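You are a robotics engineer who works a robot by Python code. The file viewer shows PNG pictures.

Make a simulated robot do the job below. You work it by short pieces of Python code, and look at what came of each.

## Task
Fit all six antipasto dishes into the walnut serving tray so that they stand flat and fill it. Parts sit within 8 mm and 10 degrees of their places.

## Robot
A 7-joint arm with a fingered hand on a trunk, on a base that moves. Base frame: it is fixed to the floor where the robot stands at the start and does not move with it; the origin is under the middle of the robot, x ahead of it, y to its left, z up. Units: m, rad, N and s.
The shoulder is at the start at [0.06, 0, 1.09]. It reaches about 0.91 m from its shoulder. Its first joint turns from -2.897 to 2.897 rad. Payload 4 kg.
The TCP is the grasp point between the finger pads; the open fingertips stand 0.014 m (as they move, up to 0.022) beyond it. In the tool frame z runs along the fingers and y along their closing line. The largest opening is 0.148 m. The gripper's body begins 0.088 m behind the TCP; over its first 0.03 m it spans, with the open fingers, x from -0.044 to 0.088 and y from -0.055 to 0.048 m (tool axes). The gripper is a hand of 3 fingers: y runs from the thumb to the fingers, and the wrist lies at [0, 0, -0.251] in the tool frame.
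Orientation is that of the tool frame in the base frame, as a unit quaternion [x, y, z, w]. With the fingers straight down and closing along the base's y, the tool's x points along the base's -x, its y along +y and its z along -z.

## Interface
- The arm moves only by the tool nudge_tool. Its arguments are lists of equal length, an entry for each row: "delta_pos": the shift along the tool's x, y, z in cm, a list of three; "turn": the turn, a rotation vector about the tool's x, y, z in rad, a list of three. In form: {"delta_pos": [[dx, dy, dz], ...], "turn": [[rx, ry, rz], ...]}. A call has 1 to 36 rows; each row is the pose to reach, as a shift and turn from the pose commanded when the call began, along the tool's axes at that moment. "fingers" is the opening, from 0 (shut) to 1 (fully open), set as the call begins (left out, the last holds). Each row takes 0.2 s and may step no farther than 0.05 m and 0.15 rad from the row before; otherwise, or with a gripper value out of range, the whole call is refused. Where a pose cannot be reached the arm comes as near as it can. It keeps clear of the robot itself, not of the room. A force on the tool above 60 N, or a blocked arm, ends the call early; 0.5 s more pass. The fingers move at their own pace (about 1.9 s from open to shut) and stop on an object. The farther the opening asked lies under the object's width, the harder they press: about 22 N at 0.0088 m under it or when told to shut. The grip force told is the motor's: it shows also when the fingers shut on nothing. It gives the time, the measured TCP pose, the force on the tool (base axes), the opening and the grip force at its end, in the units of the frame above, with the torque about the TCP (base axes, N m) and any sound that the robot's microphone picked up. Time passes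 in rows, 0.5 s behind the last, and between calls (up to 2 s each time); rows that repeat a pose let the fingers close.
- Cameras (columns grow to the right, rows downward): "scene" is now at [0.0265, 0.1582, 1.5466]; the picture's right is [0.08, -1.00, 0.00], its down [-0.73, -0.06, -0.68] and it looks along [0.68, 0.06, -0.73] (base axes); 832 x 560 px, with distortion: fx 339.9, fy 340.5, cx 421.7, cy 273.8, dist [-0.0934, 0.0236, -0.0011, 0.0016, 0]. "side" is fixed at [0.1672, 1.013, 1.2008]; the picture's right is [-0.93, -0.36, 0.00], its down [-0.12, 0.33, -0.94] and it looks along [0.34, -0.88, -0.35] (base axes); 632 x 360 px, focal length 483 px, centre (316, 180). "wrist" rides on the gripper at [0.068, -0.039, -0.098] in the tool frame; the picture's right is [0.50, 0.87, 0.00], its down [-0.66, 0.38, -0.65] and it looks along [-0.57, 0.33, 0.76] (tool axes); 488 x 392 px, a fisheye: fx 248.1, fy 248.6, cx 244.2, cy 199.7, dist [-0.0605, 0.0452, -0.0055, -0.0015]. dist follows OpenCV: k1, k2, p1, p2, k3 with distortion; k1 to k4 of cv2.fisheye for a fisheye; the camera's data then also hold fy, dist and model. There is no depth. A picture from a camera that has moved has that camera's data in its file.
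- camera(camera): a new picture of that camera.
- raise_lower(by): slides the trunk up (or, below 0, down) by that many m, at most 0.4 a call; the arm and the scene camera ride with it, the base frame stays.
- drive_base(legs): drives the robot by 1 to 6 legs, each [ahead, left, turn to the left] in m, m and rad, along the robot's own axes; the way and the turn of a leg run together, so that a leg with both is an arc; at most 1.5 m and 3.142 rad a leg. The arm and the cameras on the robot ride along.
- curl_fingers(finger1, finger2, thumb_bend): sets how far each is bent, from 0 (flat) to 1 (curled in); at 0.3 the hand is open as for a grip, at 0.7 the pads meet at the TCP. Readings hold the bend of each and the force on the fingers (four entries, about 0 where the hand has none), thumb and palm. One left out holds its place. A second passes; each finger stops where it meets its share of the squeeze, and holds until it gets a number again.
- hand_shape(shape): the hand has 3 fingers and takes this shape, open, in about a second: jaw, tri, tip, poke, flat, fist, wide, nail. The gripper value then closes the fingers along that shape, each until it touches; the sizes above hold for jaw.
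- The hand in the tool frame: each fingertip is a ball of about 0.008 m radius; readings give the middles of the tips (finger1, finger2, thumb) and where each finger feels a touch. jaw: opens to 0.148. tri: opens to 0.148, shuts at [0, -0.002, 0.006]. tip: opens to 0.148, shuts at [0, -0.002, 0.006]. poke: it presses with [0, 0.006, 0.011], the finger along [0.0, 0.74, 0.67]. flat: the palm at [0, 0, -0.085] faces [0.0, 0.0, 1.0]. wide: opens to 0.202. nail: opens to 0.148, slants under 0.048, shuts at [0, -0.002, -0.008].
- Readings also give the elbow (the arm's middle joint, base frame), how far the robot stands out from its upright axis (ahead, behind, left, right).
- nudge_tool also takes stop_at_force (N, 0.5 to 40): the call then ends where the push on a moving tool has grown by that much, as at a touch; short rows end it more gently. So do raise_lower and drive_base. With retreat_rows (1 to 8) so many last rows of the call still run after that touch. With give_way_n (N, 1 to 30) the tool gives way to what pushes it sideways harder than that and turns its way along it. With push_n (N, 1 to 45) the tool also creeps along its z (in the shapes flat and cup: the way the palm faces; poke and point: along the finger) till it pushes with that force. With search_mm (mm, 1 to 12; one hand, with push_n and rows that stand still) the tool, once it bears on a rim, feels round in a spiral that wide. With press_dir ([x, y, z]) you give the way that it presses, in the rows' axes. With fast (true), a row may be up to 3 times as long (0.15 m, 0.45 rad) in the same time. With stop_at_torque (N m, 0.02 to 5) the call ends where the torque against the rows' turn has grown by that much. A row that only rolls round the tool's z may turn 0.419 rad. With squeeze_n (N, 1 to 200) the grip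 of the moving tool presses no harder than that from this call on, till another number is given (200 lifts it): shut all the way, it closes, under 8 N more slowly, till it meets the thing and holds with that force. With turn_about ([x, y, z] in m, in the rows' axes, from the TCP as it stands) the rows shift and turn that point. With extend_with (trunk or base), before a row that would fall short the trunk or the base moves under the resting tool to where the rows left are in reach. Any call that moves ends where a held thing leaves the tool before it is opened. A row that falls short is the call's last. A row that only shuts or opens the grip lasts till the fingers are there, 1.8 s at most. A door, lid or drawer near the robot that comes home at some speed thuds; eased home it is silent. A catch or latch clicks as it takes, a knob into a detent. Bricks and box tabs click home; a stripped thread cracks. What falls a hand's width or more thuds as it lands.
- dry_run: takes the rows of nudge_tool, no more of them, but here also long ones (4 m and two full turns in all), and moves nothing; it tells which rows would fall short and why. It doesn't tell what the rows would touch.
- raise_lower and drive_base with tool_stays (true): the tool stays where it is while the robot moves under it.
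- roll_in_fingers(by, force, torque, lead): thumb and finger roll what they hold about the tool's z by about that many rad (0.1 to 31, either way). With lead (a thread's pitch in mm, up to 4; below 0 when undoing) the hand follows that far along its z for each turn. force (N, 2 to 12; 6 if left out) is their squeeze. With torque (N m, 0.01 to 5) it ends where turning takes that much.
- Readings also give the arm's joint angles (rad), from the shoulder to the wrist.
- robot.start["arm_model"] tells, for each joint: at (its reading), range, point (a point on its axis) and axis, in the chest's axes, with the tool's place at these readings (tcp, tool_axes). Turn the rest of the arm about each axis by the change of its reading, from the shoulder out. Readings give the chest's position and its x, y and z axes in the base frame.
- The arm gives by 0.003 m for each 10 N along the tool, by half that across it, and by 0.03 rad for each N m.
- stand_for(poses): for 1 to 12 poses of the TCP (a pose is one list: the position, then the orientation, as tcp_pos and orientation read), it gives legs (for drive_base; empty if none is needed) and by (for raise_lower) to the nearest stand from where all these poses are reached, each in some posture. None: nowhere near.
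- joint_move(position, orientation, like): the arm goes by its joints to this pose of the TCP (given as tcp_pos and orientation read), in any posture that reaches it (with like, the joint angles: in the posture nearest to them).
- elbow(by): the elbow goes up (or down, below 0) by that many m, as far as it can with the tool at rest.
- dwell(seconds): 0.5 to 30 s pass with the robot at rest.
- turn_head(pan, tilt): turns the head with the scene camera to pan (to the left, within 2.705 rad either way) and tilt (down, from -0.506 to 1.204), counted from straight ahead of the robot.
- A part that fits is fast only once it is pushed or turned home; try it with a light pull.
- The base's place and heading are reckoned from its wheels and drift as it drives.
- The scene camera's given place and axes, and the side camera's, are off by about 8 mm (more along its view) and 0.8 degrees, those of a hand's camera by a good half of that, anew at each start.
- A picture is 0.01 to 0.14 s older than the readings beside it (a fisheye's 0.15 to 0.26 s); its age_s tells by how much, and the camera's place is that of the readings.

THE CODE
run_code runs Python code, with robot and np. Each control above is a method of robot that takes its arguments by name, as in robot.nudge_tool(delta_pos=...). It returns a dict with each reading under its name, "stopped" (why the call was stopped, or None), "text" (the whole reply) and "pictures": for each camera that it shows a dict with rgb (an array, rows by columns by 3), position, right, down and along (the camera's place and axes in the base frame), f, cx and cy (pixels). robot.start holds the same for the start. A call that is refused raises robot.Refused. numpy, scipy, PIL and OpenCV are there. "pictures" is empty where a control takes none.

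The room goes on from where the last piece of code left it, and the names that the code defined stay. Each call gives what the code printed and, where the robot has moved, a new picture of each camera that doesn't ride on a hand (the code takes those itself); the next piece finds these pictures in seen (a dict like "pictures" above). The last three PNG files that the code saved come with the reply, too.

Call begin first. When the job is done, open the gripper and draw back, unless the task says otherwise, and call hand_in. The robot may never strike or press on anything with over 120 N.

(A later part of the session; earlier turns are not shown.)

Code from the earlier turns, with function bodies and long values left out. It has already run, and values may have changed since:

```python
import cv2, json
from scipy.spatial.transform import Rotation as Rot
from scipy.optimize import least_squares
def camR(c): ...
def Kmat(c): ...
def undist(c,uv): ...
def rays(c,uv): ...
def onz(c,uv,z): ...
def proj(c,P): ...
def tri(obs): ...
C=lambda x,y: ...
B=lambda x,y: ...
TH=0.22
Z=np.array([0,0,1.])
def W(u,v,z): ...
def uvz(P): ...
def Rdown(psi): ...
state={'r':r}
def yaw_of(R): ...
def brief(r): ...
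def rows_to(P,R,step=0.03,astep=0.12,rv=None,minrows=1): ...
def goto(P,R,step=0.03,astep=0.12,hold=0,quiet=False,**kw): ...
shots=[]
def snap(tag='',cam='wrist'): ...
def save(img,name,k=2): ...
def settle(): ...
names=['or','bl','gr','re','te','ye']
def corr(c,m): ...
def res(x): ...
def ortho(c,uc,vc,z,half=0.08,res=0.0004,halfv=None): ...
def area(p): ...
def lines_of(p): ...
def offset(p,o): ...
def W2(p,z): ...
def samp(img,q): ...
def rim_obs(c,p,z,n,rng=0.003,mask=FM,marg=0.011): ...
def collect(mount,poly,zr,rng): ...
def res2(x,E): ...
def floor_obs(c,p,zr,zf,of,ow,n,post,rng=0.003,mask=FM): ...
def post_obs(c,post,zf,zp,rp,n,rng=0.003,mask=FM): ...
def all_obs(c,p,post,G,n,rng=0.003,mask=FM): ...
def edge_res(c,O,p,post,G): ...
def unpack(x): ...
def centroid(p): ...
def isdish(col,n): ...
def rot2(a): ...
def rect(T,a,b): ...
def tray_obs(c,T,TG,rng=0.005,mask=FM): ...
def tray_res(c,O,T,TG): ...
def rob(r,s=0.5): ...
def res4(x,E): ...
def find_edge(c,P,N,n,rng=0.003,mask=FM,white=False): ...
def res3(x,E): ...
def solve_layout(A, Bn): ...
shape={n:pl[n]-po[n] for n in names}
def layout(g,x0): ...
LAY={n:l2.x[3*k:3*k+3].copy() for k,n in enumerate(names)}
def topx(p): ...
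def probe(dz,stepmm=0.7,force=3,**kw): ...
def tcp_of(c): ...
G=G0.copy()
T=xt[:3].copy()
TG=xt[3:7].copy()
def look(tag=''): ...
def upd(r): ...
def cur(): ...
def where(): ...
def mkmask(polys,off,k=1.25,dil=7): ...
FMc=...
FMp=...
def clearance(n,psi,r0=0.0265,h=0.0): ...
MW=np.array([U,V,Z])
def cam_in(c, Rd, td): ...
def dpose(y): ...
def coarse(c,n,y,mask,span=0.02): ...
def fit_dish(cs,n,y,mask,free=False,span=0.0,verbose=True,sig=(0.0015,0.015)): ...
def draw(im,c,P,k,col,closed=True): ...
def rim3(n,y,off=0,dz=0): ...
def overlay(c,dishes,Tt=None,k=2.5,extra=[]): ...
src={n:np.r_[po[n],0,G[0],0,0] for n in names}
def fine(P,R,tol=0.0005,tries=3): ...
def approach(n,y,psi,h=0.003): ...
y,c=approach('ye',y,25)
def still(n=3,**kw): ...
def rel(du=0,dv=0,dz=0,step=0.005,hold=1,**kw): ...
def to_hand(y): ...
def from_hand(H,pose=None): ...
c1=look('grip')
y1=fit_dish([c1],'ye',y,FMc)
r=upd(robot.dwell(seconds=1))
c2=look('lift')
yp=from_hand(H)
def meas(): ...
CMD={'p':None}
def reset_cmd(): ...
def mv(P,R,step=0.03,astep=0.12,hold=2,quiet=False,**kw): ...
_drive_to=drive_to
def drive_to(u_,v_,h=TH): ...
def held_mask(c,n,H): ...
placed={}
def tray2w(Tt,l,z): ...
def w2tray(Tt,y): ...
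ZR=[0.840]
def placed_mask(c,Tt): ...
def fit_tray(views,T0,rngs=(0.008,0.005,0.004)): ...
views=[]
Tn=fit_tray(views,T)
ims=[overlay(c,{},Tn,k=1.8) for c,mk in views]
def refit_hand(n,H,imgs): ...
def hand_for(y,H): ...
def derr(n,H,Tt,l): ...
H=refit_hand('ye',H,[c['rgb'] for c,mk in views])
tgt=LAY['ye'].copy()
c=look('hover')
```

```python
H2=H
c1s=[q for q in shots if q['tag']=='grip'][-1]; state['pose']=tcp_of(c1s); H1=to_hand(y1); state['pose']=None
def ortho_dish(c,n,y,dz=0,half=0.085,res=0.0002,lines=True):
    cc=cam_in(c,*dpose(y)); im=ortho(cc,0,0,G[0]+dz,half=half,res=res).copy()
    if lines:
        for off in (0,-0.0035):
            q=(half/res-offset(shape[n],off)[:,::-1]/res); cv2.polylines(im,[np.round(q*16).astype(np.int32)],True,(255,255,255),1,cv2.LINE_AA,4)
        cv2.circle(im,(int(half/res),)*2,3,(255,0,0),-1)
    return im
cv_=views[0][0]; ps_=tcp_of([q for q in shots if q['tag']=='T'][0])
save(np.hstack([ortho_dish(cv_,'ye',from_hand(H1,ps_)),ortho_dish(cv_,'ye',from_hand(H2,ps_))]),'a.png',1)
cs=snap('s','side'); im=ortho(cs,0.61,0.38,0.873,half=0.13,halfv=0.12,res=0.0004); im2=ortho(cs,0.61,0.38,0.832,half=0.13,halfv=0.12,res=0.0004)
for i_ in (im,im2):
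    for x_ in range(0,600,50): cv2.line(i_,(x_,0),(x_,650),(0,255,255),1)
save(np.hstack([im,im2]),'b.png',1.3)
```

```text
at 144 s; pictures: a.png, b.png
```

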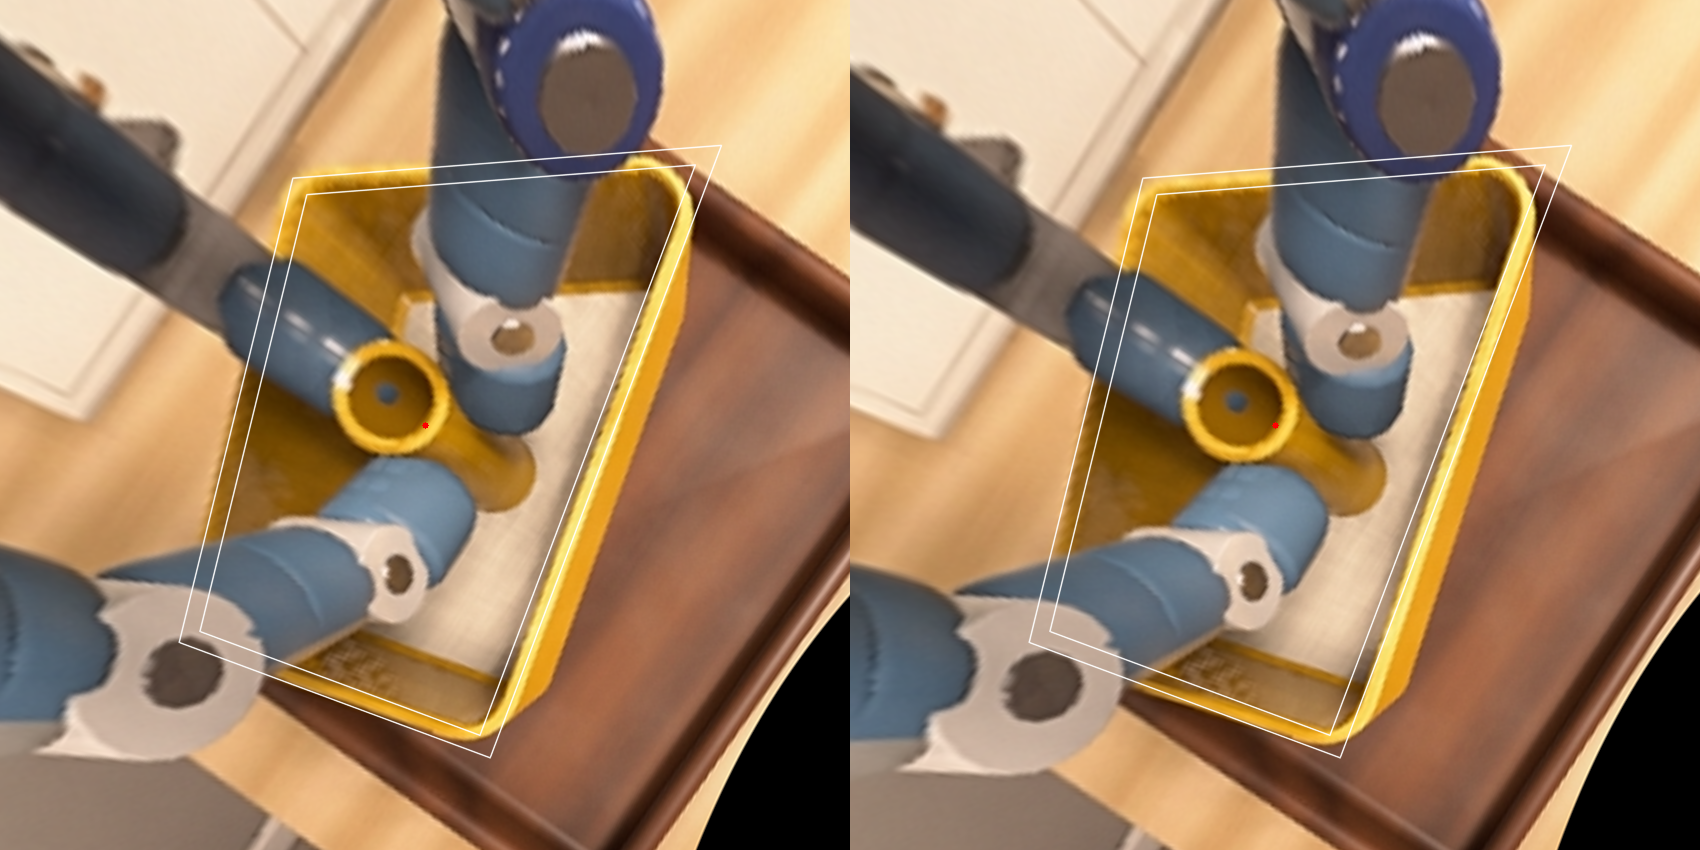

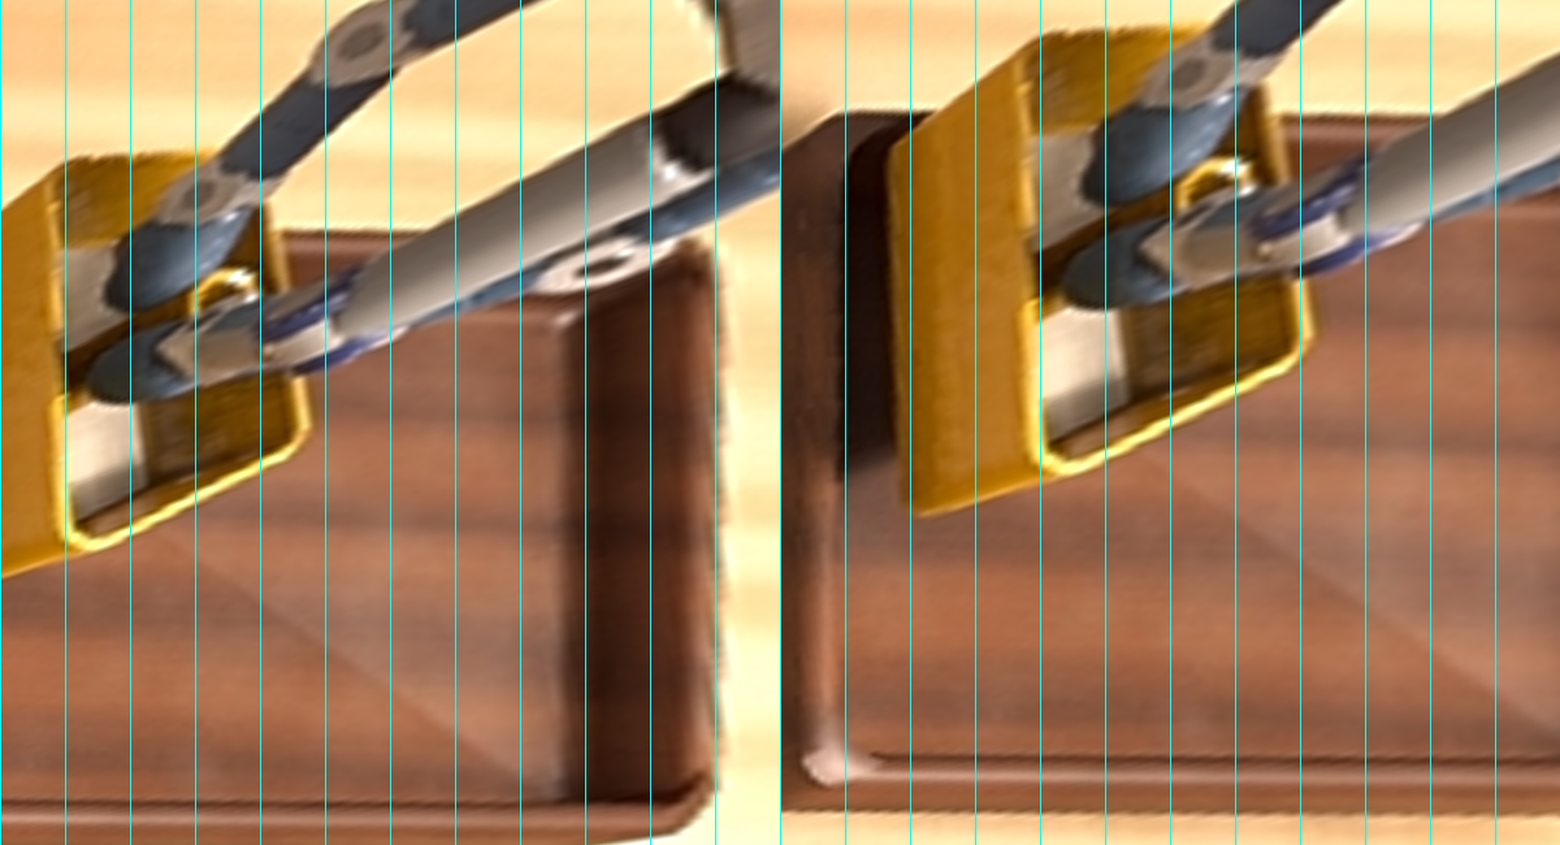

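```python
def fit_dish(cs,n,y,mask,free=False,span=0.0,verbose=True,sig=(0.0015,0.015),w1=1.0,rngs=(0.0035,0.003,0.0025),sxy=0.01):
    y=np.array(y,float)
    masks=mask if isinstance(mask,list) else [mask]*len(cs)
    if span: y=coarse(cs[0],n,y,masks[0],span)
    y0=y.copy(); zero=np.zeros(2)
    sz,st=sig if free else (1e-5,1e-4)
    for rng in rngs:
        Os=[(c,all_obs(cam_in(c,*dpose(y)),shape[n],zero,G,n,rng,mk)) for c,mk in zip(cs,masks)]; Os=[o for o in Os if o[1] is not None]
        if not Os: print(n,'not seen'); return y
        def f(y): return np.r_[0.5*rob(np.concatenate([edge_res(cam_in(c,*dpose(y)),O,shape[n],zero,G)*np.where(O[2]==1,w1,1) for c,O in Os]),0.4),(y[:3]-y0[:3])/[sxy,sxy,0.2],(y[3]-y0[3])/sz,(y[4:]-y0[4:])/st]
        so=least_squares(f,y,x_scale=[.001,.001,.02,.001,.02,.02]); y=so.x
    if verbose: print(n,'uv',y[:2],'yaw %.2f'%np.degrees(y[2]),'z %.4f'%y[3],'tilt',np.round(np.degrees(y[4:]),1),'n',len(so.fun),'med %.2f'%(2*np.median(np.abs(so.fun))),'sd',np.round(np.sqrt(np.diag(np.linalg.inv(so.jac.T@so.jac)))[:3]*[1000,1000,57.3],2))
    state['Os']=Os
    return y
def refit_hand(n,H,imgs):
    c=look('h'); cs=[dict(c,rgb=i) for i in imgs]
    y0=from_hand(H); y=fit_dish(cs,n,y0,FMc,free=True,sig=(0.0007,0.008),rngs=(0.003,0.0025)); print('   change mm/deg',np.round((y-y0)*[1000,1000,57.3,1000,57.3,57.3],2))
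    for c_,O in state['Os']:
        rr=edge_res(cam_in(c_,*dpose(y)),O,shape[n],np.zeros(2),G)
        print('    ',[(int(k),int(e),int(((O[2]==k)&(O[0]==e)).sum()),round(float(np.median(rr[(O[2]==k)&(O[0]==e)])),1)) for k,e in sorted(set(zip(O[2],O[0])))])
    return to_hand(y)
H=refit_hand('ye',H1,[views[0][0]['rgb'],views[1][0]['rgb']]); print(H[1])
save(ortho_dish(cv_,'ye',from_hand(H,ps_)),'a.png',1)
derr('ye',H,Tn,tgt)
```

```text
ye uv [0.6458 0.4289] yaw -157.67 z 0.8723 tilt [0.3 0.1] n 70 med 0.33 sd [0.42 0.42 1.02]
   change mm/deg [-0.28  0.86  0.19 -0.23  0.1   0.07]
     [(-1, 0, 12, 0.7), (0, 0, 10, -0.4), (0, 2, 3, -0.3), (1, 1, 5, -0.4), (2, 0, 7, 0.1)]
     [(-1, 0, 5, -0.5), (0, 0, 11, -0.4), (0, 2, 3, -0.3), (1, 1, 1, -0.6), (2, 0, 7, 0.1)]
[0.0003 0.0004 0.006 ]
   ye off target mm 1.7 1.5, deg 1.99, rim z 0.8723, tilt [0.3 0.1]
at 144 s; pictures: a.png
```

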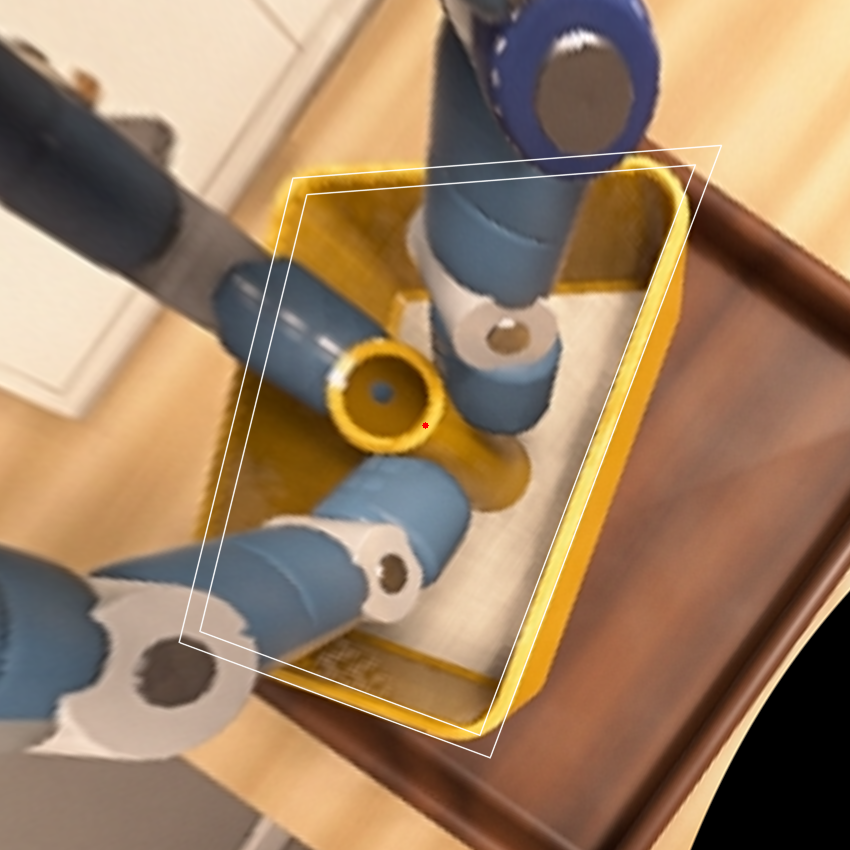

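```python
mv(*hand_for(tray2w(Tn,tgt,0.870),H),step=0.01); derr('ye',H,Tn,tgt)
r=mv(*hand_for(tray2w(Tn,tgt,0.848),H),step=0.002,stop_at_force=4); derr('ye',H,Tn,tgt)
if not r['stopped']:
    r=mv(*hand_for(tray2w(Tn,tgt,0.834),H),step=0.0006,stop_at_force=3); derr('ye',H,Tn,tgt)
r=settle(); print(r['force'],r['moment'])
c=look('down'); save(overlay(c,{'ye':from_hand(H)},Tn),'a.png',1)
save(snap('s','side')['rgb'][200:360,105:330],'b.png',5)
```

```text
t 144.7 at [0.6439 0.427  0.8741] err mm [ 0.3 -0.5 -2. ] rot mrad [-6.  4.  1.] F [0.3, -0.5, -1.0] w 0.0144 q7 0.742
   ye off target mm 0.3 -0.6, deg 0.04, rim z 0.8680, tilt [-0.3  0.2]
t 147.8 at [0.6431 0.4267 0.8547] err mm [-0.5 -0.9  0.7] rot mrad [-4.  3.  0.] F [0.0, -0.1, -0.4] w 0.0143 q7 0.735
   ye off target mm -0.5 -0.9, deg 0.03, rim z 0.8487, tilt [-0.2  0.2]
t 151.2 uvz [0.6436 0.4273 0.8481] yaw -134.6 F [0.3, 0.3, -0.5] w 0.0147 gf 14.0 q [-0.65  0.95 -0.56  1.41  0.56  0.95  0.73] STOP stopped in row 14: the force on the tool changed by as much as was asked; the commanded pose now lies on the row's line, as far along as the tool got
   ye off target mm 0.2 -1.1, deg -0.06, rim z 0.8432, tilt [-0.2  0.2]
[0.4, 0.6, 0.3] [0.0, 0.01, -0.02]
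at 152 s; pictures: scene, side, a.png, b.png
```

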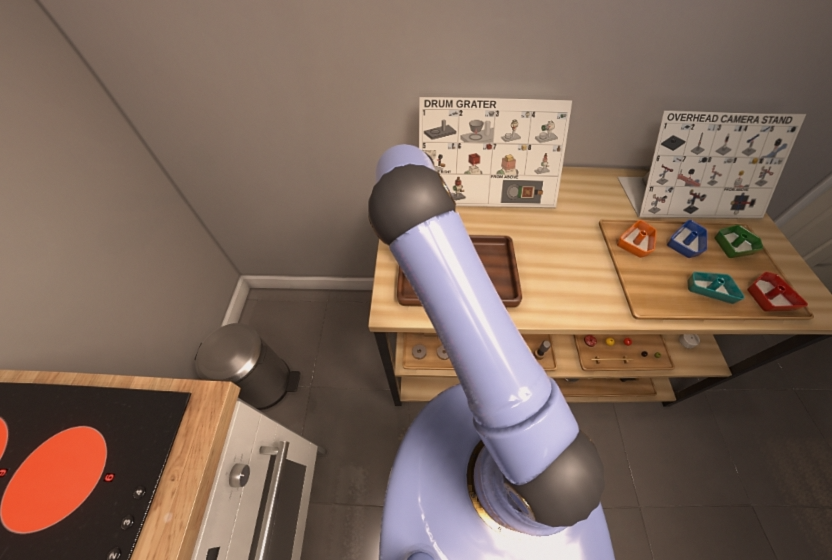

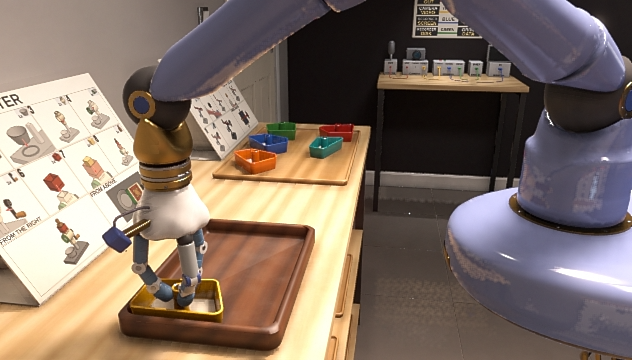

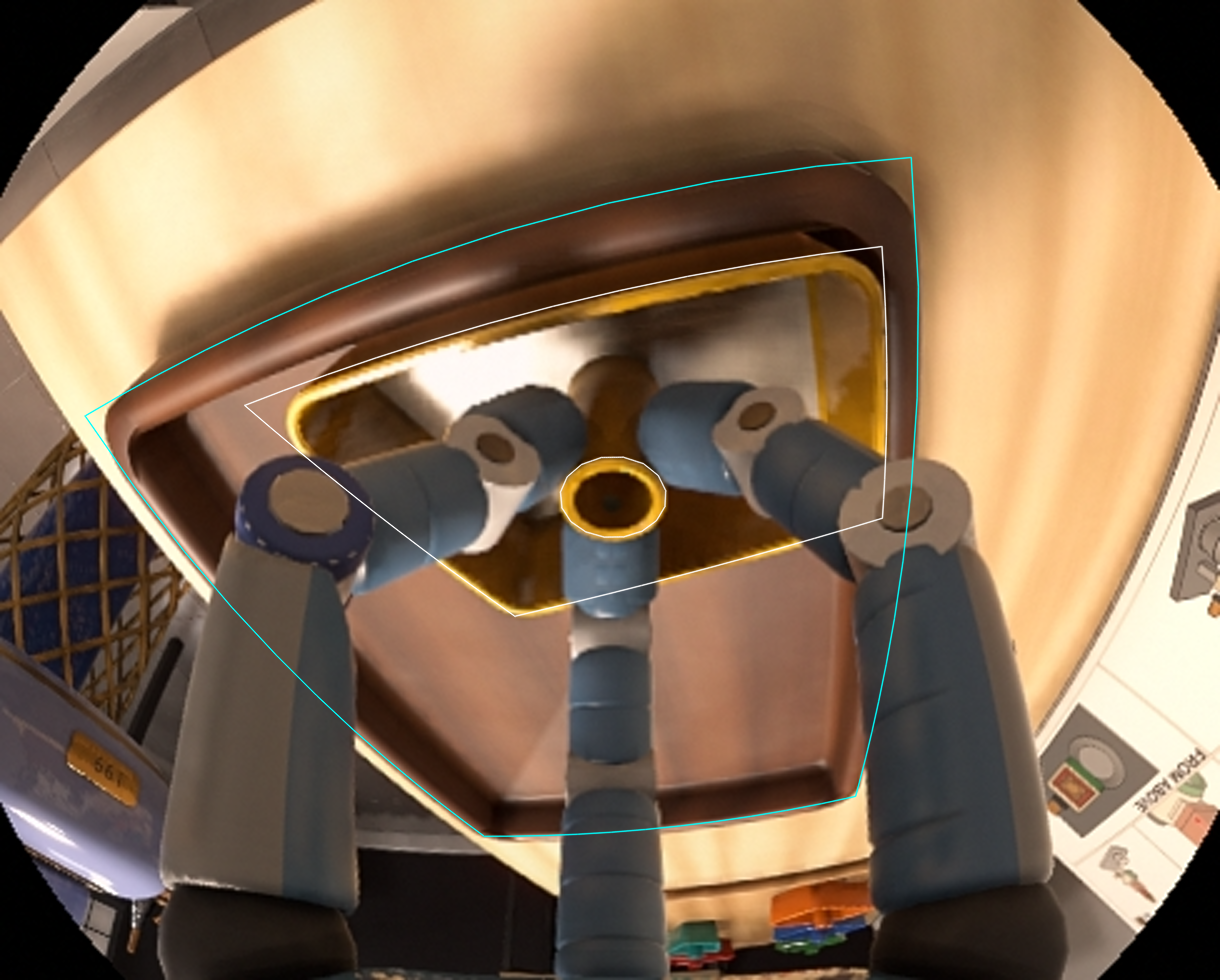

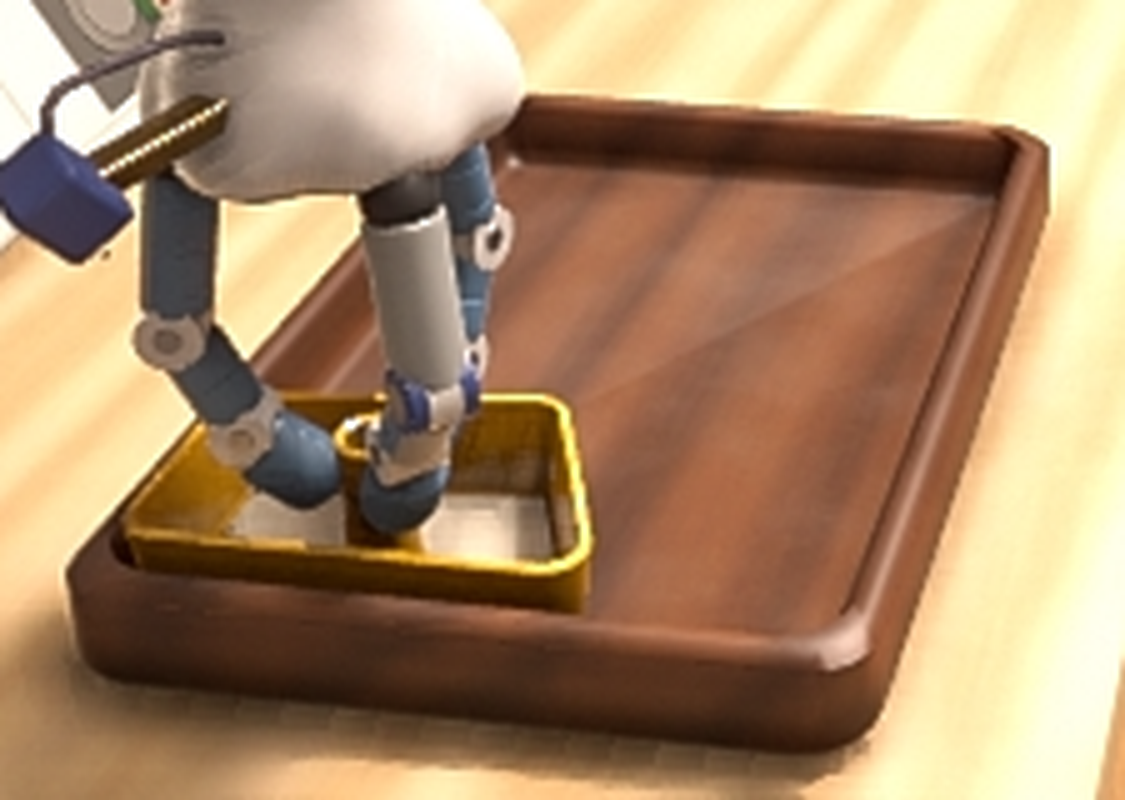

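```python
def release(op=0.22):
    r=still(5,fingers=op); print('open',r['grip_width'],r['force'],r['finger forces'])
    p,R=CMD['p'],CMD['R']
    mv(p+Z*0.03,R,step=0.004,hold=0,stop_at_force=6,quiet=True); p,R=CMD['p'],CMD['R']
    mv(p+Z*0.06,R,step=0.015)
def survey(Tt,poses,fit=None):
    vs=[]
    for (du,dv_,zz,yy) in poses:
        mv(W(Tt[0]+du,Tt[1]+dv_,zz),Rdown(np.radians(yy)),quiet=True); vs.append(look('S'))
    Tt=fit_tray([(c,FMp|placed_mask(c,Tt)) for c in vs],Tt,rngs=(0.005,0.004))
    for n in (fit or placed):
        y=fit_dish(vs,n,tray2w(Tt,placed[n],ZR[0]),FMp,free=True,sig=(0.002,0.01),w1=0.5); placed[n]=w2tray(Tt,y); e=placed[n]-LAY[n]
        print('   %s vs layout: mm %.1f %.1f deg %.2f'%(n,e[0]*1000,e[1]*1000,np.degrees((e[2]+np.pi)%(2*np.pi)-np.pi)))
    return Tt,vs
def top(c,Tt,z=None,lines=True,res=0.0004):
    cc=cam_in(c,Rot.from_euler('z',Tt[2]),np.r_[Tt[:2],G[0]]); im=ortho(cc,0,0,z or ZR[0],half=0.12,halfv=0.165,res=res).copy()
    if lines:
        for n in names:
            p=shape[n]@rot2(LAY[n][2]).T+LAY[n][:2]; q=np.array([0.165,0.12])/res-p[:,::-1]/res
            cv2.polylines(im,[np.round(q*16).astype(np.int32)],True,(255,255,255),1,cv2.LINE_AA,4)
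    return im
ZR[0]=0.8415
placed['ye']=w2tray(Tn,from_hand(H,meas()))
release()
Tn,vs=survey(Tn,[(0.035,0.06,0.94,-120),(0.02,0.13,0.94,-210),(0.06,0.0,0.97,-120),(0.07,0.12,0.94,-30)])
ims=[top(c,Tn) for c in vs]; save(np.vstack([np.hstack(ims[:2]),np.hstack(ims[2:])]),'a.png',1)
```

```text
open 0.0326 [0.8, 0.0, 0.1] [0.1, 0.0, 0.0, 0.0, 0.0, 0.1]
t 157.2 at [0.6417 0.427  0.9389] err mm [-2.5  0.1 -0.3] rot mrad [ 1. -1. -1.] F [-0.3, -0.1, -1.0] w 0.0326 q7 0.784
tray [ 0.6078  0.3229 -0.0019] med 0.34
    [(1, 48, -0.44), (2, 42, -0.49), (3, 32, -0.31)]
    [(1, 8, 0.48), (2, 39, 0.29), (3, 1, -0.2)]
    [(1, 31, -0.15), (3, 46, -0.22)]
    [(2, 13, 2.7)]
ye uv [0.6437 0.4265] yaw -159.71 z 0.8408 tilt [-0.5  0.2] n 532 med 0.51 sd [0.2  0.16 0.27]
   ye vs layout: mm -0.7 0.2 deg -0.02
at 169 s; pictures: scene, side, a.png
```

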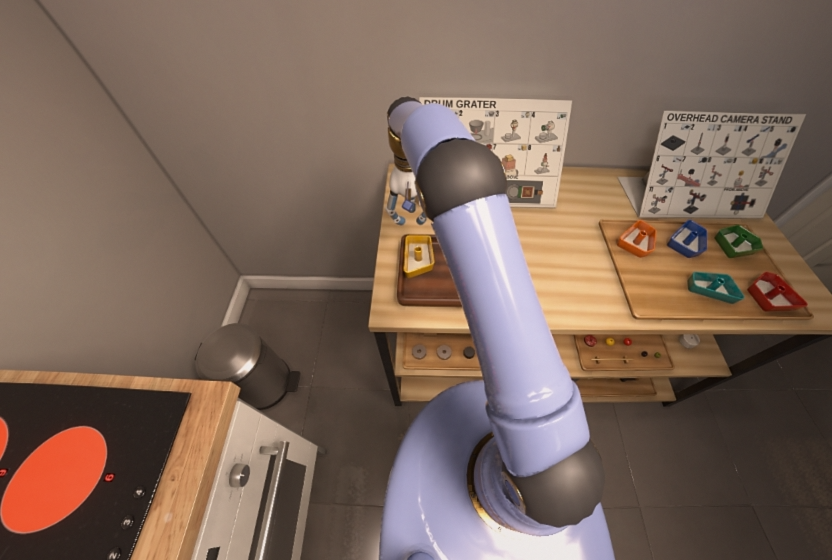

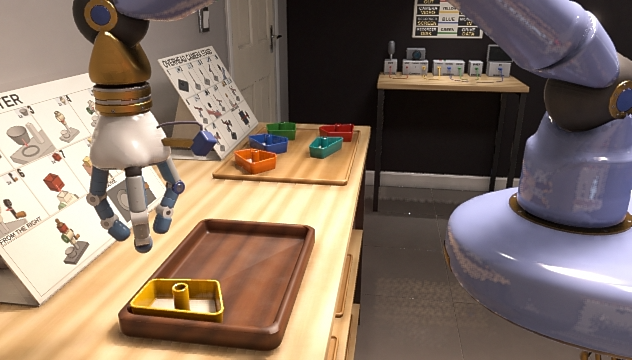

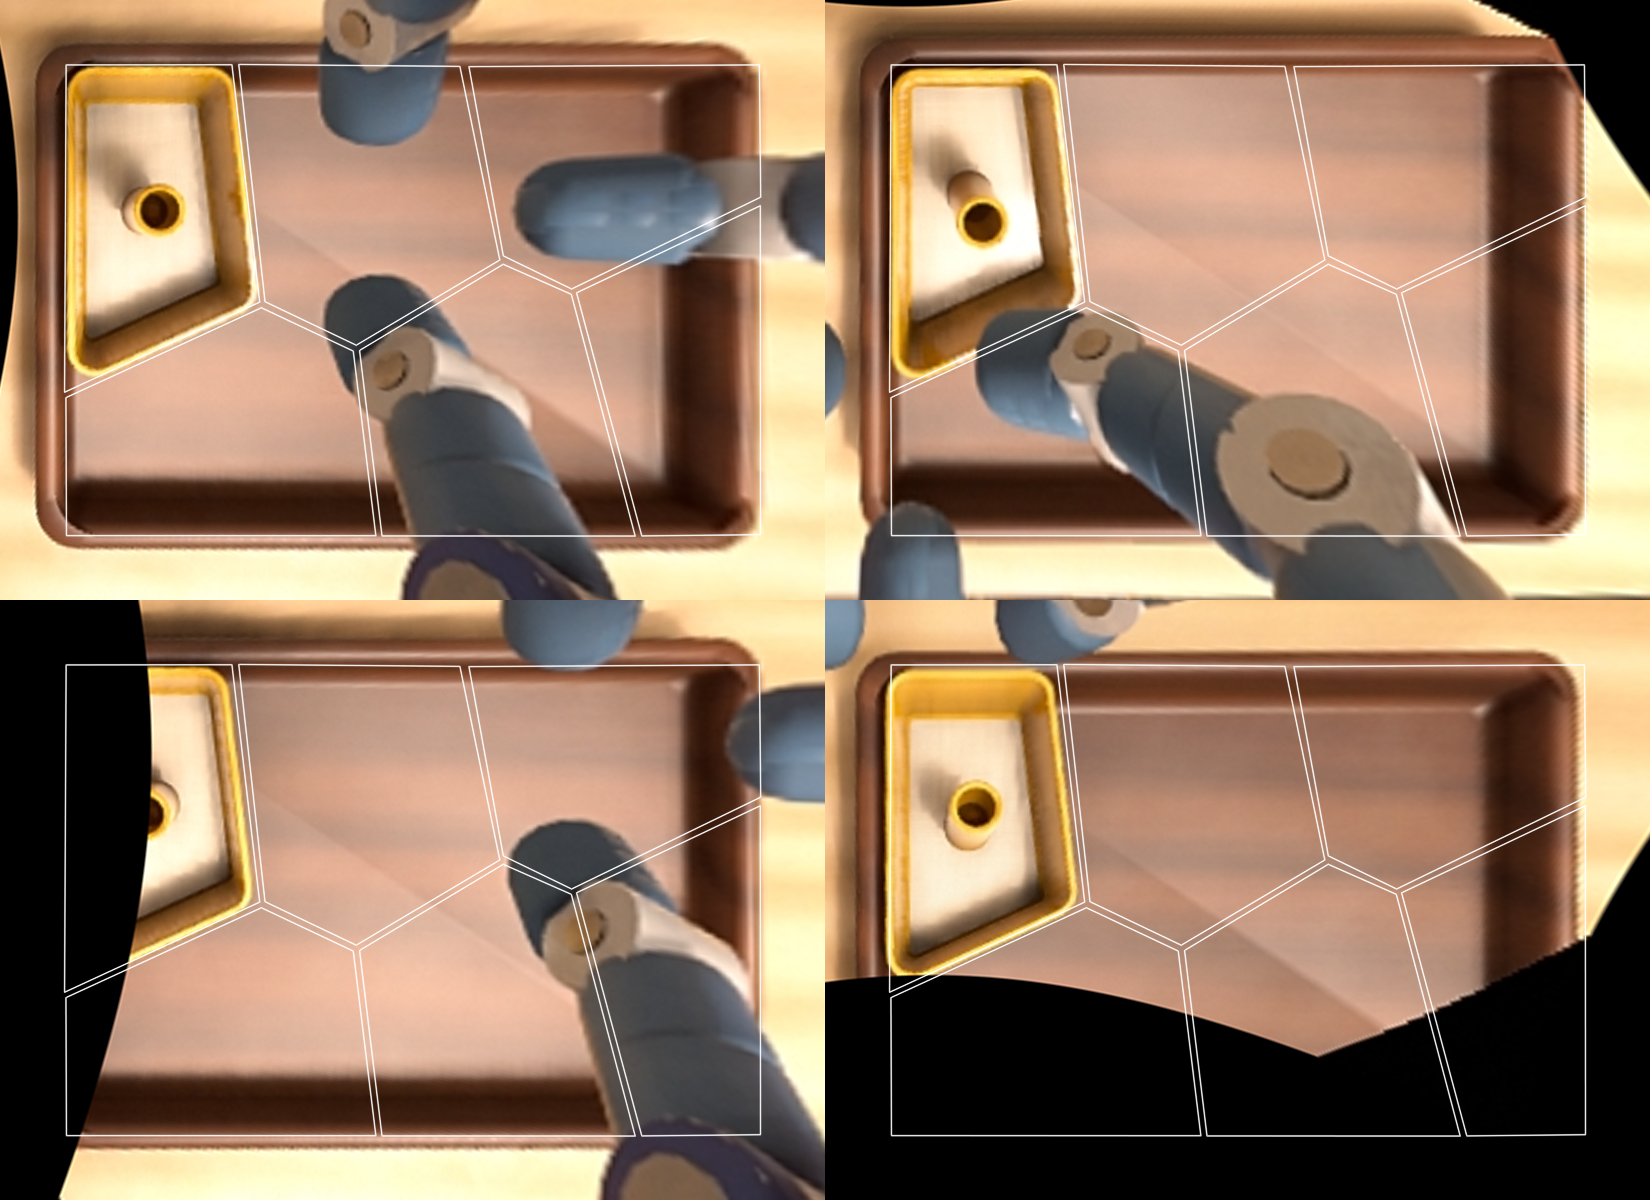

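```python
def turn_to(P,psi):
    # go by way of the joint's middle, never through its stop
    cy=np.degrees(yaw_of(CMD['R'])); cy=(cy+270)%360-270
    p0=CMD['p'].copy(); k=int(np.ceil(abs(psi-cy)/150+1e-6))
    for j in range(1,k+1): r=mv(p0+(P-p0)*j/k,Rdown(np.radians(cy+(psi-cy)*j/k)),hold=2 if j==k else 0,quiet=j<k)
    return r
def prepick(n,psi,vstand,h=0.002,op=0.22,ustand=0.07):
    turn_to(W(0.57,uvz(CMD['p'])[1]*0.5+0.14,0.96),psi); still(1,fingers=op)
    drive_to(ustand,vstand)
    y=src[n].copy(); R=Rdown(np.radians(psi))
    mv(W(y[0],y[1],0.925),R); c0=look(n); y=fit_dish([c0],n,y,FMp,span=0.02)
    mv(W(y[0],y[1],0.895),R,step=0.015); c1=look(n); y=fit_dish([c1],n,y,FMp)
    mv(W(y[0],y[1],0.873),R,step=0.01); c2=look(n); y=fit_dish([c0,c1,c2],n,y,FMp)
    r=mv(W(y[0],y[1],G[0]+h+0.006),R,step=0.003,stop_at_force=5); print(r['finger forces'])
    c=look(n); yc=fit_dish([c],n,y,FMp)
    save(overlay(c,{n:y}),'a.png',1)
    return y
y=prepick('bl',-190,-0.30)
save(snap('s','side')['rgb'][80:190,220:360],'b.png',6)
```

```text
t 174.4 at [0.5702 0.3625 0.9605] err mm [0.2 0.3 0.5] rot mrad [-3. -6.  1.] F [-1.0, 0.4, -0.4] w 0.0328 q7 1.518
t 178.2 uvz [ 0.5778 -0.2008  0.9607] yaw -190.4 F [0.0, 0.4, 0.9] w 0.0328 gf 0.1 q [-0.89  0.63 -0.91  1.77  0.57  1.03  1.52]  
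  base [ 0.0657 -0.3036] 0.218
t 180.7 at [ 0.7109 -0.3388  0.9268] err mm [-0.6 -1.   1.8] rot mrad [6. 3. 3.] F [-0.6, 0.0, 0.0] w 0.0328 q7 1.318
bl uv [ 0.7124 -0.341 ] yaw 0.14 z 0.8412 tilt [ 0. -0.] n 139 med 0.14 sd [0.27 0.23 0.6 ]
t 181.7 at [ 0.7109 -0.34    0.8937] err mm [-1.5  1.  -1.3] rot mrad [-4.  3.  0.] F [-0.1, -0.1, -0.6] w 0.0328 q7 1.307
bl uv [ 0.712 -0.34 ] yaw 0.17 z 0.8412 tilt [0. 0.] n 114 med 0.17 sd [0.26 0.21 0.63]
t 182.8 at [ 0.7137 -0.3411  0.8714] err mm [ 1.6 -1.  -1.6] rot mrad [-3.  2.  1.] F [-0.2, -0.6, -1.7] w 0.0328 q7 1.302
bl uv [ 0.7131 -0.3404] yaw 0.42 z 0.8412 tilt [-0.  0.] n 318 med 0.61 sd [0.21 0.17 0.39]
t 185.0 at [ 0.7142 -0.3413  0.8484] err mm [ 1.1 -0.9 -0.8] rot mrad [-3.  2.  1.] F [0.2, 0.6, -0.3] w 0.0328 q7 1.285
[0.0, 0.0, 0.1, 0.0, 0.0, 0.1]
bl uv [ 0.7133 -0.3423] yaw 0.58 z 0.8412 tilt [-0.  0.] n 119 med 0.28 sd [0.19 0.2  0.44]
at 185 s; pictures: scene, side, a.png, b.png
```

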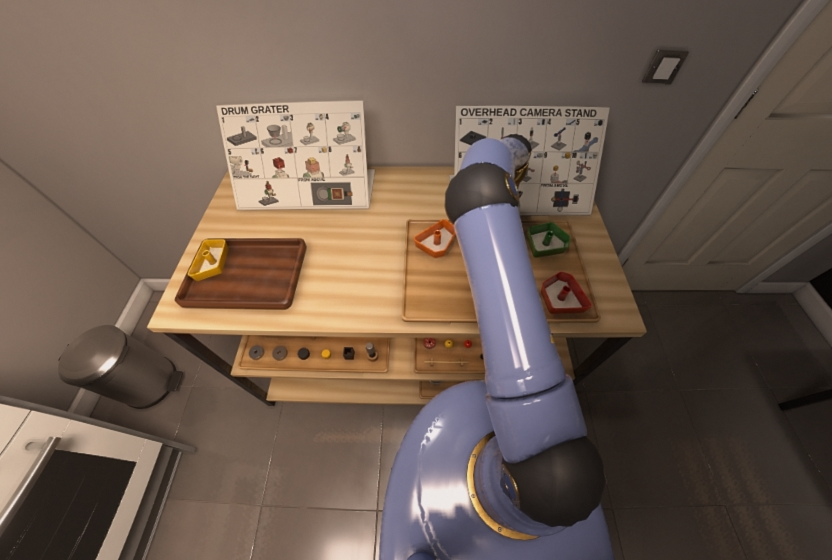

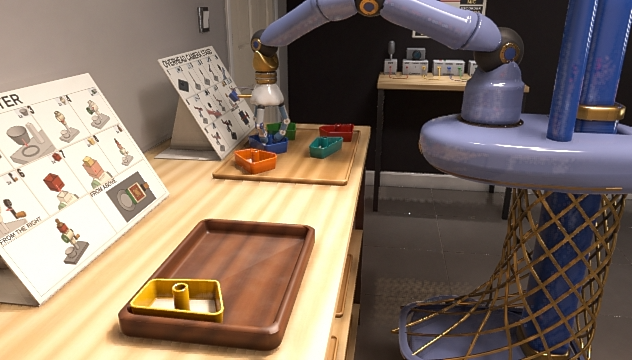

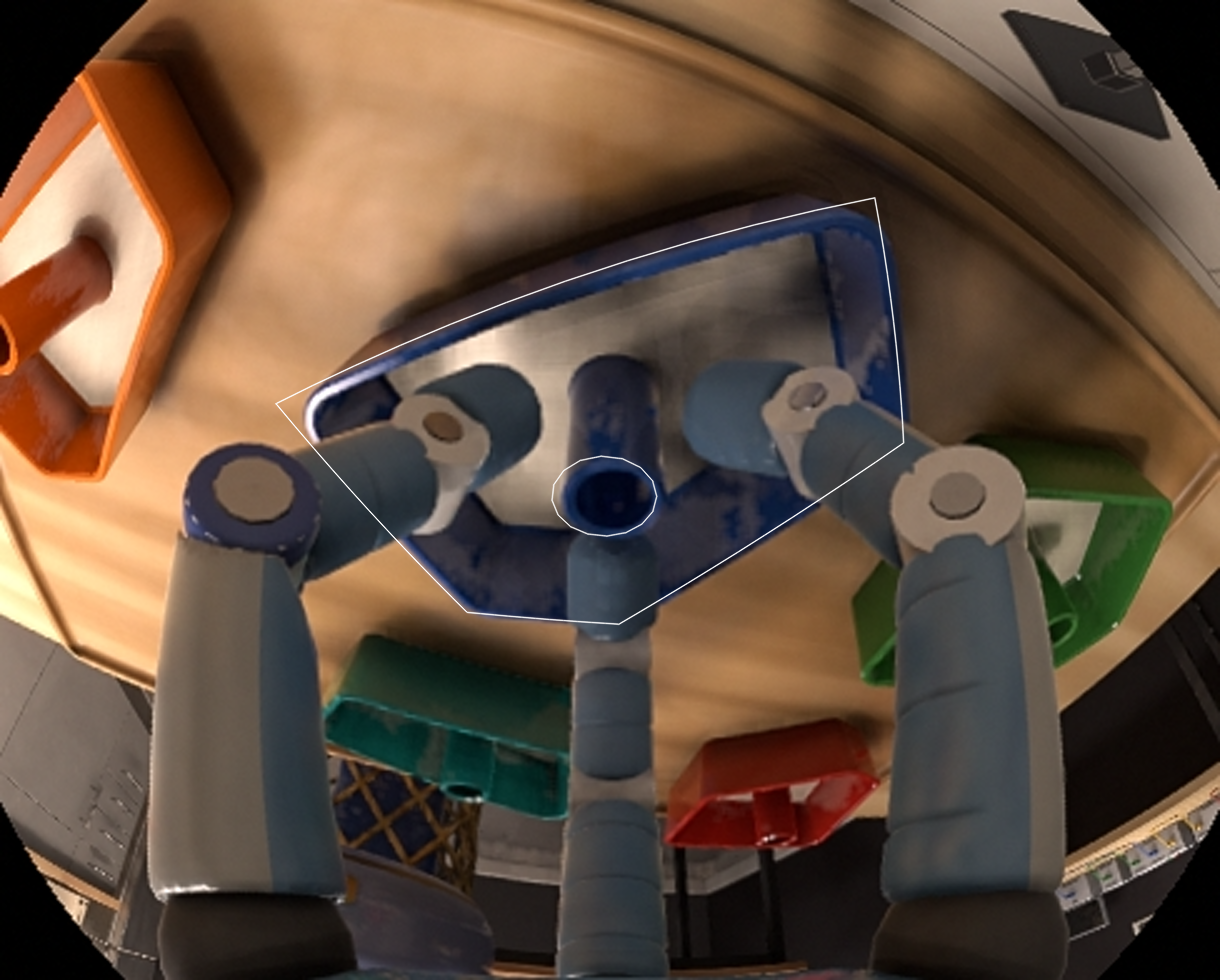

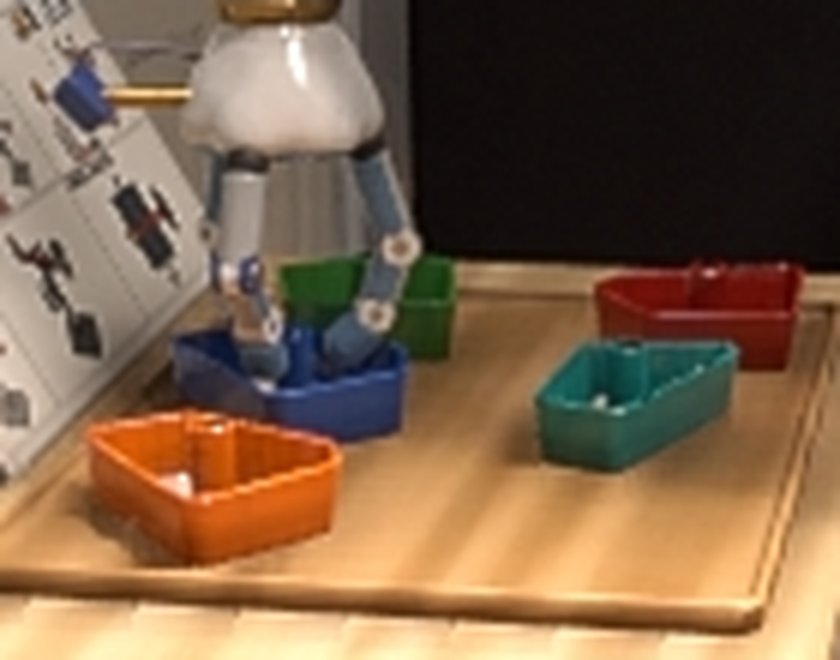

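```python
def mv(P,R,step=0.03,astep=0.12,hold=2,quiet=False,**kw):
    P=np.asarray(P,float); p0,Rc=CMD['p'],CMD['R']
    d=Rc.inv().apply(P-p0); rv=(Rc.inv()*R).as_rotvec()
    n=int(max(1,np.ceil(np.linalg.norm(d)/step),np.ceil(np.linalg.norm(rv)/astep)))
    f=np.r_[np.arange(1,n+1)/n,np.ones(hold)]; assert len(f)<=36,len(f)
    r=upd(robot.nudge_tool(delta_pos=[list(d*100*t) for t in f],turn=[list(rv*t) for t in f],**kw))
    p,Rm=meas(); p=(p+np.array(r['tcp_pos']))/2
    if r['stopped']:
        reset_cmd(); CMD['p']=p; brief(r); return r
    CMD['k']=min(CMD['k']+1,6); g=1/CMD['k']
    CMD['p']=P+g*(p-P); CMD['R']=R*Rot.from_rotvec(g*(R.inv()*Rm).as_rotvec())
    if not quiet: print('t',r['time'],'at',uvz(p),'err mm',np.round(uvz(p-P)*1000,1),'rot mrad',np.round(uvz((Rm*R.inv()).as_rotvec())*1000,0),'F',r['force'],'w',r['grip_width'],'q7',r['joint angles'][6])
    return r
def grab(n,y):
    r=still(5,fingers=0.0,squeeze_n=14); r=settle(); print('grip',r['grip_width'],r['finger forces'],np.mean(r['fingertips'],0))
    c1=look('grip'); y1=fit_dish([c1],n,y,FMc,free=True,sig=(0.001,0.003)); H=to_hand(y1); print('in hand',H[1])
    p,R=CMD['p'],CMD['R']
    mv(p+Z*0.02,R,step=0.003,hold=0,quiet=True); r=mv(p+Z*0.10,R,step=0.012)
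    c2=look('lift'); H=refit_hand(n,H,[c2['rgb']]); print('in hand',H[1])
    assert 0.011<r['grip_width']<0.02
    return H
def locate(n,H,Tt,poses):
    vs=[]
    for (du,dv_,zz,yy) in poses:
        turn_to(W(Tt[0]+du,Tt[1]+dv_,zz),yy); c=look('T'); vs.append((c,held_mask(c,n,H)))
    Tt=fit_tray([(c,mk|placed_mask(c,Tt)) for c,mk in vs],Tt)
    for k in placed:
        y=fit_dish([c for c,mk in vs],k,tray2w(Tt,placed[k],ZR[0]),[mk for c,mk in vs],w1=0.5); e=w2tray(Tt,y)-placed[k]
        print('   %s vs before: mm %.1f %.1f deg %.2f'%(k,e[0]*1000,e[1]*1000,np.degrees((e[2]+np.pi)%(2*np.pi)-np.pi)))
    return Tt,vs
def carry(vstand=0.25,psi=-30):
    b=uvz(np.array(state['r']['robot x, y, heading'][:2]+[0]))
    turn_to(W(0.57,b[1],0.955),psi); drive_to(0.065,vstand)
def hover(n,H,Tt,tgt):
    P,R=hand_for(tray2w(Tt,tgt,0.935),H); turn_to(P,(np.degrees(yaw_of(R))+270)%360-270); mv(P,R,quiet=True)
    mv(*hand_for(tray2w(Tt,tgt,0.882),H),step=0.01); derr(n,H,Tt,tgt)
    return relcheck(n,H,Tt,tgt)
def relcheck(n,H,Tt,tgt):
    # tray and neighbours as this one picture shows them; the camera's pose noise drops out
    c=look('hover'); mk=held_mask(c,n,H); mt=mk|placed_mask(c,Tt); T1=np.array(Tt)
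    for rng in (0.004,0.003):
        Ot=tray_obs(c,T1,TG,rng,mt)
        Od={k:all_obs(cam_in(c,*dpose(tray2w(T1,l,ZR[0]))),shape[k],np.zeros(2),G,k,rng*0.8,mk) for k,l in placed.items()}
        def f(x):
            cc=dict(c,position=c['position']+Z*x[3]); o=[np.zeros(0)]
            if Ot is not None: o.append(tray_res(cc,Ot,x[:3],TG))
            o+=[edge_res(cam_in(cc,*dpose(tray2w(x[:3],placed[k],ZR[0]))),O,shape[k],np.zeros(2),G) for k,O in Od.items() if O is not None]
            return np.r_[0.3*rob(np.concatenate(o),0.4),(x[:3]-Tt)/[0.0015,0.0015,0.004],x[3]/0.001]
        so=least_squares(f,np.r_[T1,0],x_scale=0.001); T1=so.x[:3]
    print('   this picture: tray shift mm',np.round((T1-Tt)*[1000,1000,57.3],2),'dz %.1f'%(so.x[3]*1000),'n',0 if Ot is None else np.bincount(Ot[0],minlength=4),{k:len(O[0]) for k,O in Od.items() if O is not None},'sd',np.round(np.sqrt(np.diag(np.linalg.inv(so.jac.T@so.jac)))[:2]*1000,2))
    e=derr(n,H,T1,tgt)
    dd={k:tray2w(T1,l,ZR[0]) for k,l in placed.items()}; dd[n]=from_hand(H)
    save(overlay(c,dd,T1),'a.png',1); save(snap('s','side')['rgb'][200:360,105:330],'b.png',5)
    return e
H=grab('bl',y)
carry()
Tn,vs=locate('bl',H,Tn,[(-0.01,0.0,0.96,-30),(0.03,0.05,0.96,-30),(0.0,0.02,0.96,-120)])
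H=refit_hand('bl',H,[vs[0][0]['rgb'],vs[1][0]['rgb']]); print(H[1])
tgt=LAY['bl']+np.array([-0.0005,0.0003,0])
e=hover('bl',H,Tn,tgt)
save(ortho_dish(look(),'bl',from_hand(H)),'c.png',1)
```

```text
grip 0.0167 [11.7, 11.6, 0.1, 0.0, 11.5, 0.1] [-0.0007  0.0005  0.0047]
bl uv [ 0.7133 -0.3421] yaw -1.02 z 0.8419 tilt [-0.  0.] n 119 med 0.21 sd [0.2  0.27 0.36]
in hand [-0.0008  0.0009  0.0062]
t 191.1 at [ 0.7127 -0.3412  0.9499] err mm [-0.7 -0.6  0.9] rot mrad [-2.  2.  0.] F [-0.5, -0.3, -1.1] w 0.0161 q7 1.333
bl uv [ 0.7122 -0.3411] yaw -0.72 z 0.9437 tilt [0.  0.2] n 114 med 0.26 sd [0.24 0.37 0.4 ]
   change mm/deg [-0.03  0.62  0.32  0.4  -0.01  0.19]
     [(-1, 0, 4, 0.3), (-1, 1, 6, 0.8), (-1, 2, 14, -0.1), (-1, 3, 17, 0.4), (0, 0, 3, -0.3), (0, 1, 6, -0.2), (0, 2, 2, 0.5), (0, 3, 14, -0.2), (1, 4, 42, 0.1)]
in hand [-0.0009  0.0003  0.0058]
t 196.9 at [ 0.5707 -0.3022  0.9551] err mm [0.7 1.  0.1] rot mrad [ 4. -3. -7.] F [-0.7, 0.2, -0.8] w 0.0161 q7 -1.166
t 200.9 uvz [0.573  0.2447 0.9546] yaw -30.1 F [0.4, 0.9, -1.4] w 0.0161 gf 14.2 q [-0.19  0.42 -0.25  1.85  0.13  0.88 -1.17]  
  base [0.075  0.2481] 0.22
t 202.4 at [0.5968 0.3223 0.9605] err mm [-1.  -0.6  0.5] rot mrad [-1. -2. -3.] F [-0.3, -0.3, -1.3] w 0.0161 q7 -0.988
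t 203.6 at [0.6367 0.3721 0.9595] err mm [-1.1 -0.8 -0.5] rot mrad [-1. -1. -3.] F [0.2, -0.4, -0.9] w 0.0161 q7 -0.897
t 206.9 at [0.6087 0.343  0.9595] err mm [ 0.9  0.1 -0.5] rot mrad [ 1. -3.  5.] F [0.2, -0.5, -1.8] w 0.0164 q7 0.442
tray [0.6051 0.3274 0.0069] med 0.30
    [(0, 24, -0.52), (2, 35, -0.04), (3, 38, -0.22)]
    [(0, 4, -0.65), (2, 18, -0.45)]
    [(0, 2, -0.09), (1, 8, -0.19), (3, 21, 0.48)]
ye uv [0.6406 0.4308] yaw -159.63 z 0.8415 tilt [ 0. -0.] n 177 med 0.49 sd [0.34 0.29 0.54]
   ye vs before: mm 0.4 -0.4 deg -0.41
bl uv [0.6083 0.342 ] yaw 69.43 z 0.9543 tilt [-0.2  0.1] n 241 med 0.17 sd [0.3  0.16 0.23]
   change mm/deg [-0.14  0.18 -0.08  0.   -0.23  0.03]
     [(-1, 0, 4, -0.2), (-1, 1, 6, 0.4), (-1, 2, 9, 0.1), (-1, 3, 17, 0.1), (0, 0, 5, -0.3), (0, 3, 17, -0.2), (1, 4, 51, -0.0), (2, 0, 5, 1.9)]
     [(-1, 0, 4, -0.1), (-1, 1, 6, 1.3), (-1, 2, 14, 0.1), (-1, 3, 17, 0.0), (0, 0, 5, -0.7), (0, 2, 1, -2.3), (0, 3, 17, -0.2), (1, 4, 51, 0.1), (2, 0, 6, 1.7)]
[-0.0009  0.0001  0.0058]
t 209.7 at [0.5485 0.4028 0.9412] err mm [-0.  -0.5  0.5] rot mrad [-1. -0. -1.] F [0.3, -0.3, -1.0] w 0.0164 q7 -0.515
t 212.5 at [0.5479 0.4026 0.888 ] err mm [-0.6 -0.7  0.2] rot mrad [ 4. -1. -5.] F [-0.3, 0.0, -0.6] w 0.0164 q7 -0.548
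   bl off target mm -0.7 -0.5, deg -0.26, rim z 0.8822, tilt [ 0.3 -0.1]
   this picture: tray shift mm [ 0.1  -0.74 -0.03] dz -0.2 n 0 {'ye': 18} sd [1.49 0.98]
   bl off target mm -0.9 0.2, deg -0.24, rim z 0.8822, tilt [ 0.3 -0.1]
at 213 s; pictures: scene, side, a.png, b.png, c.png
```

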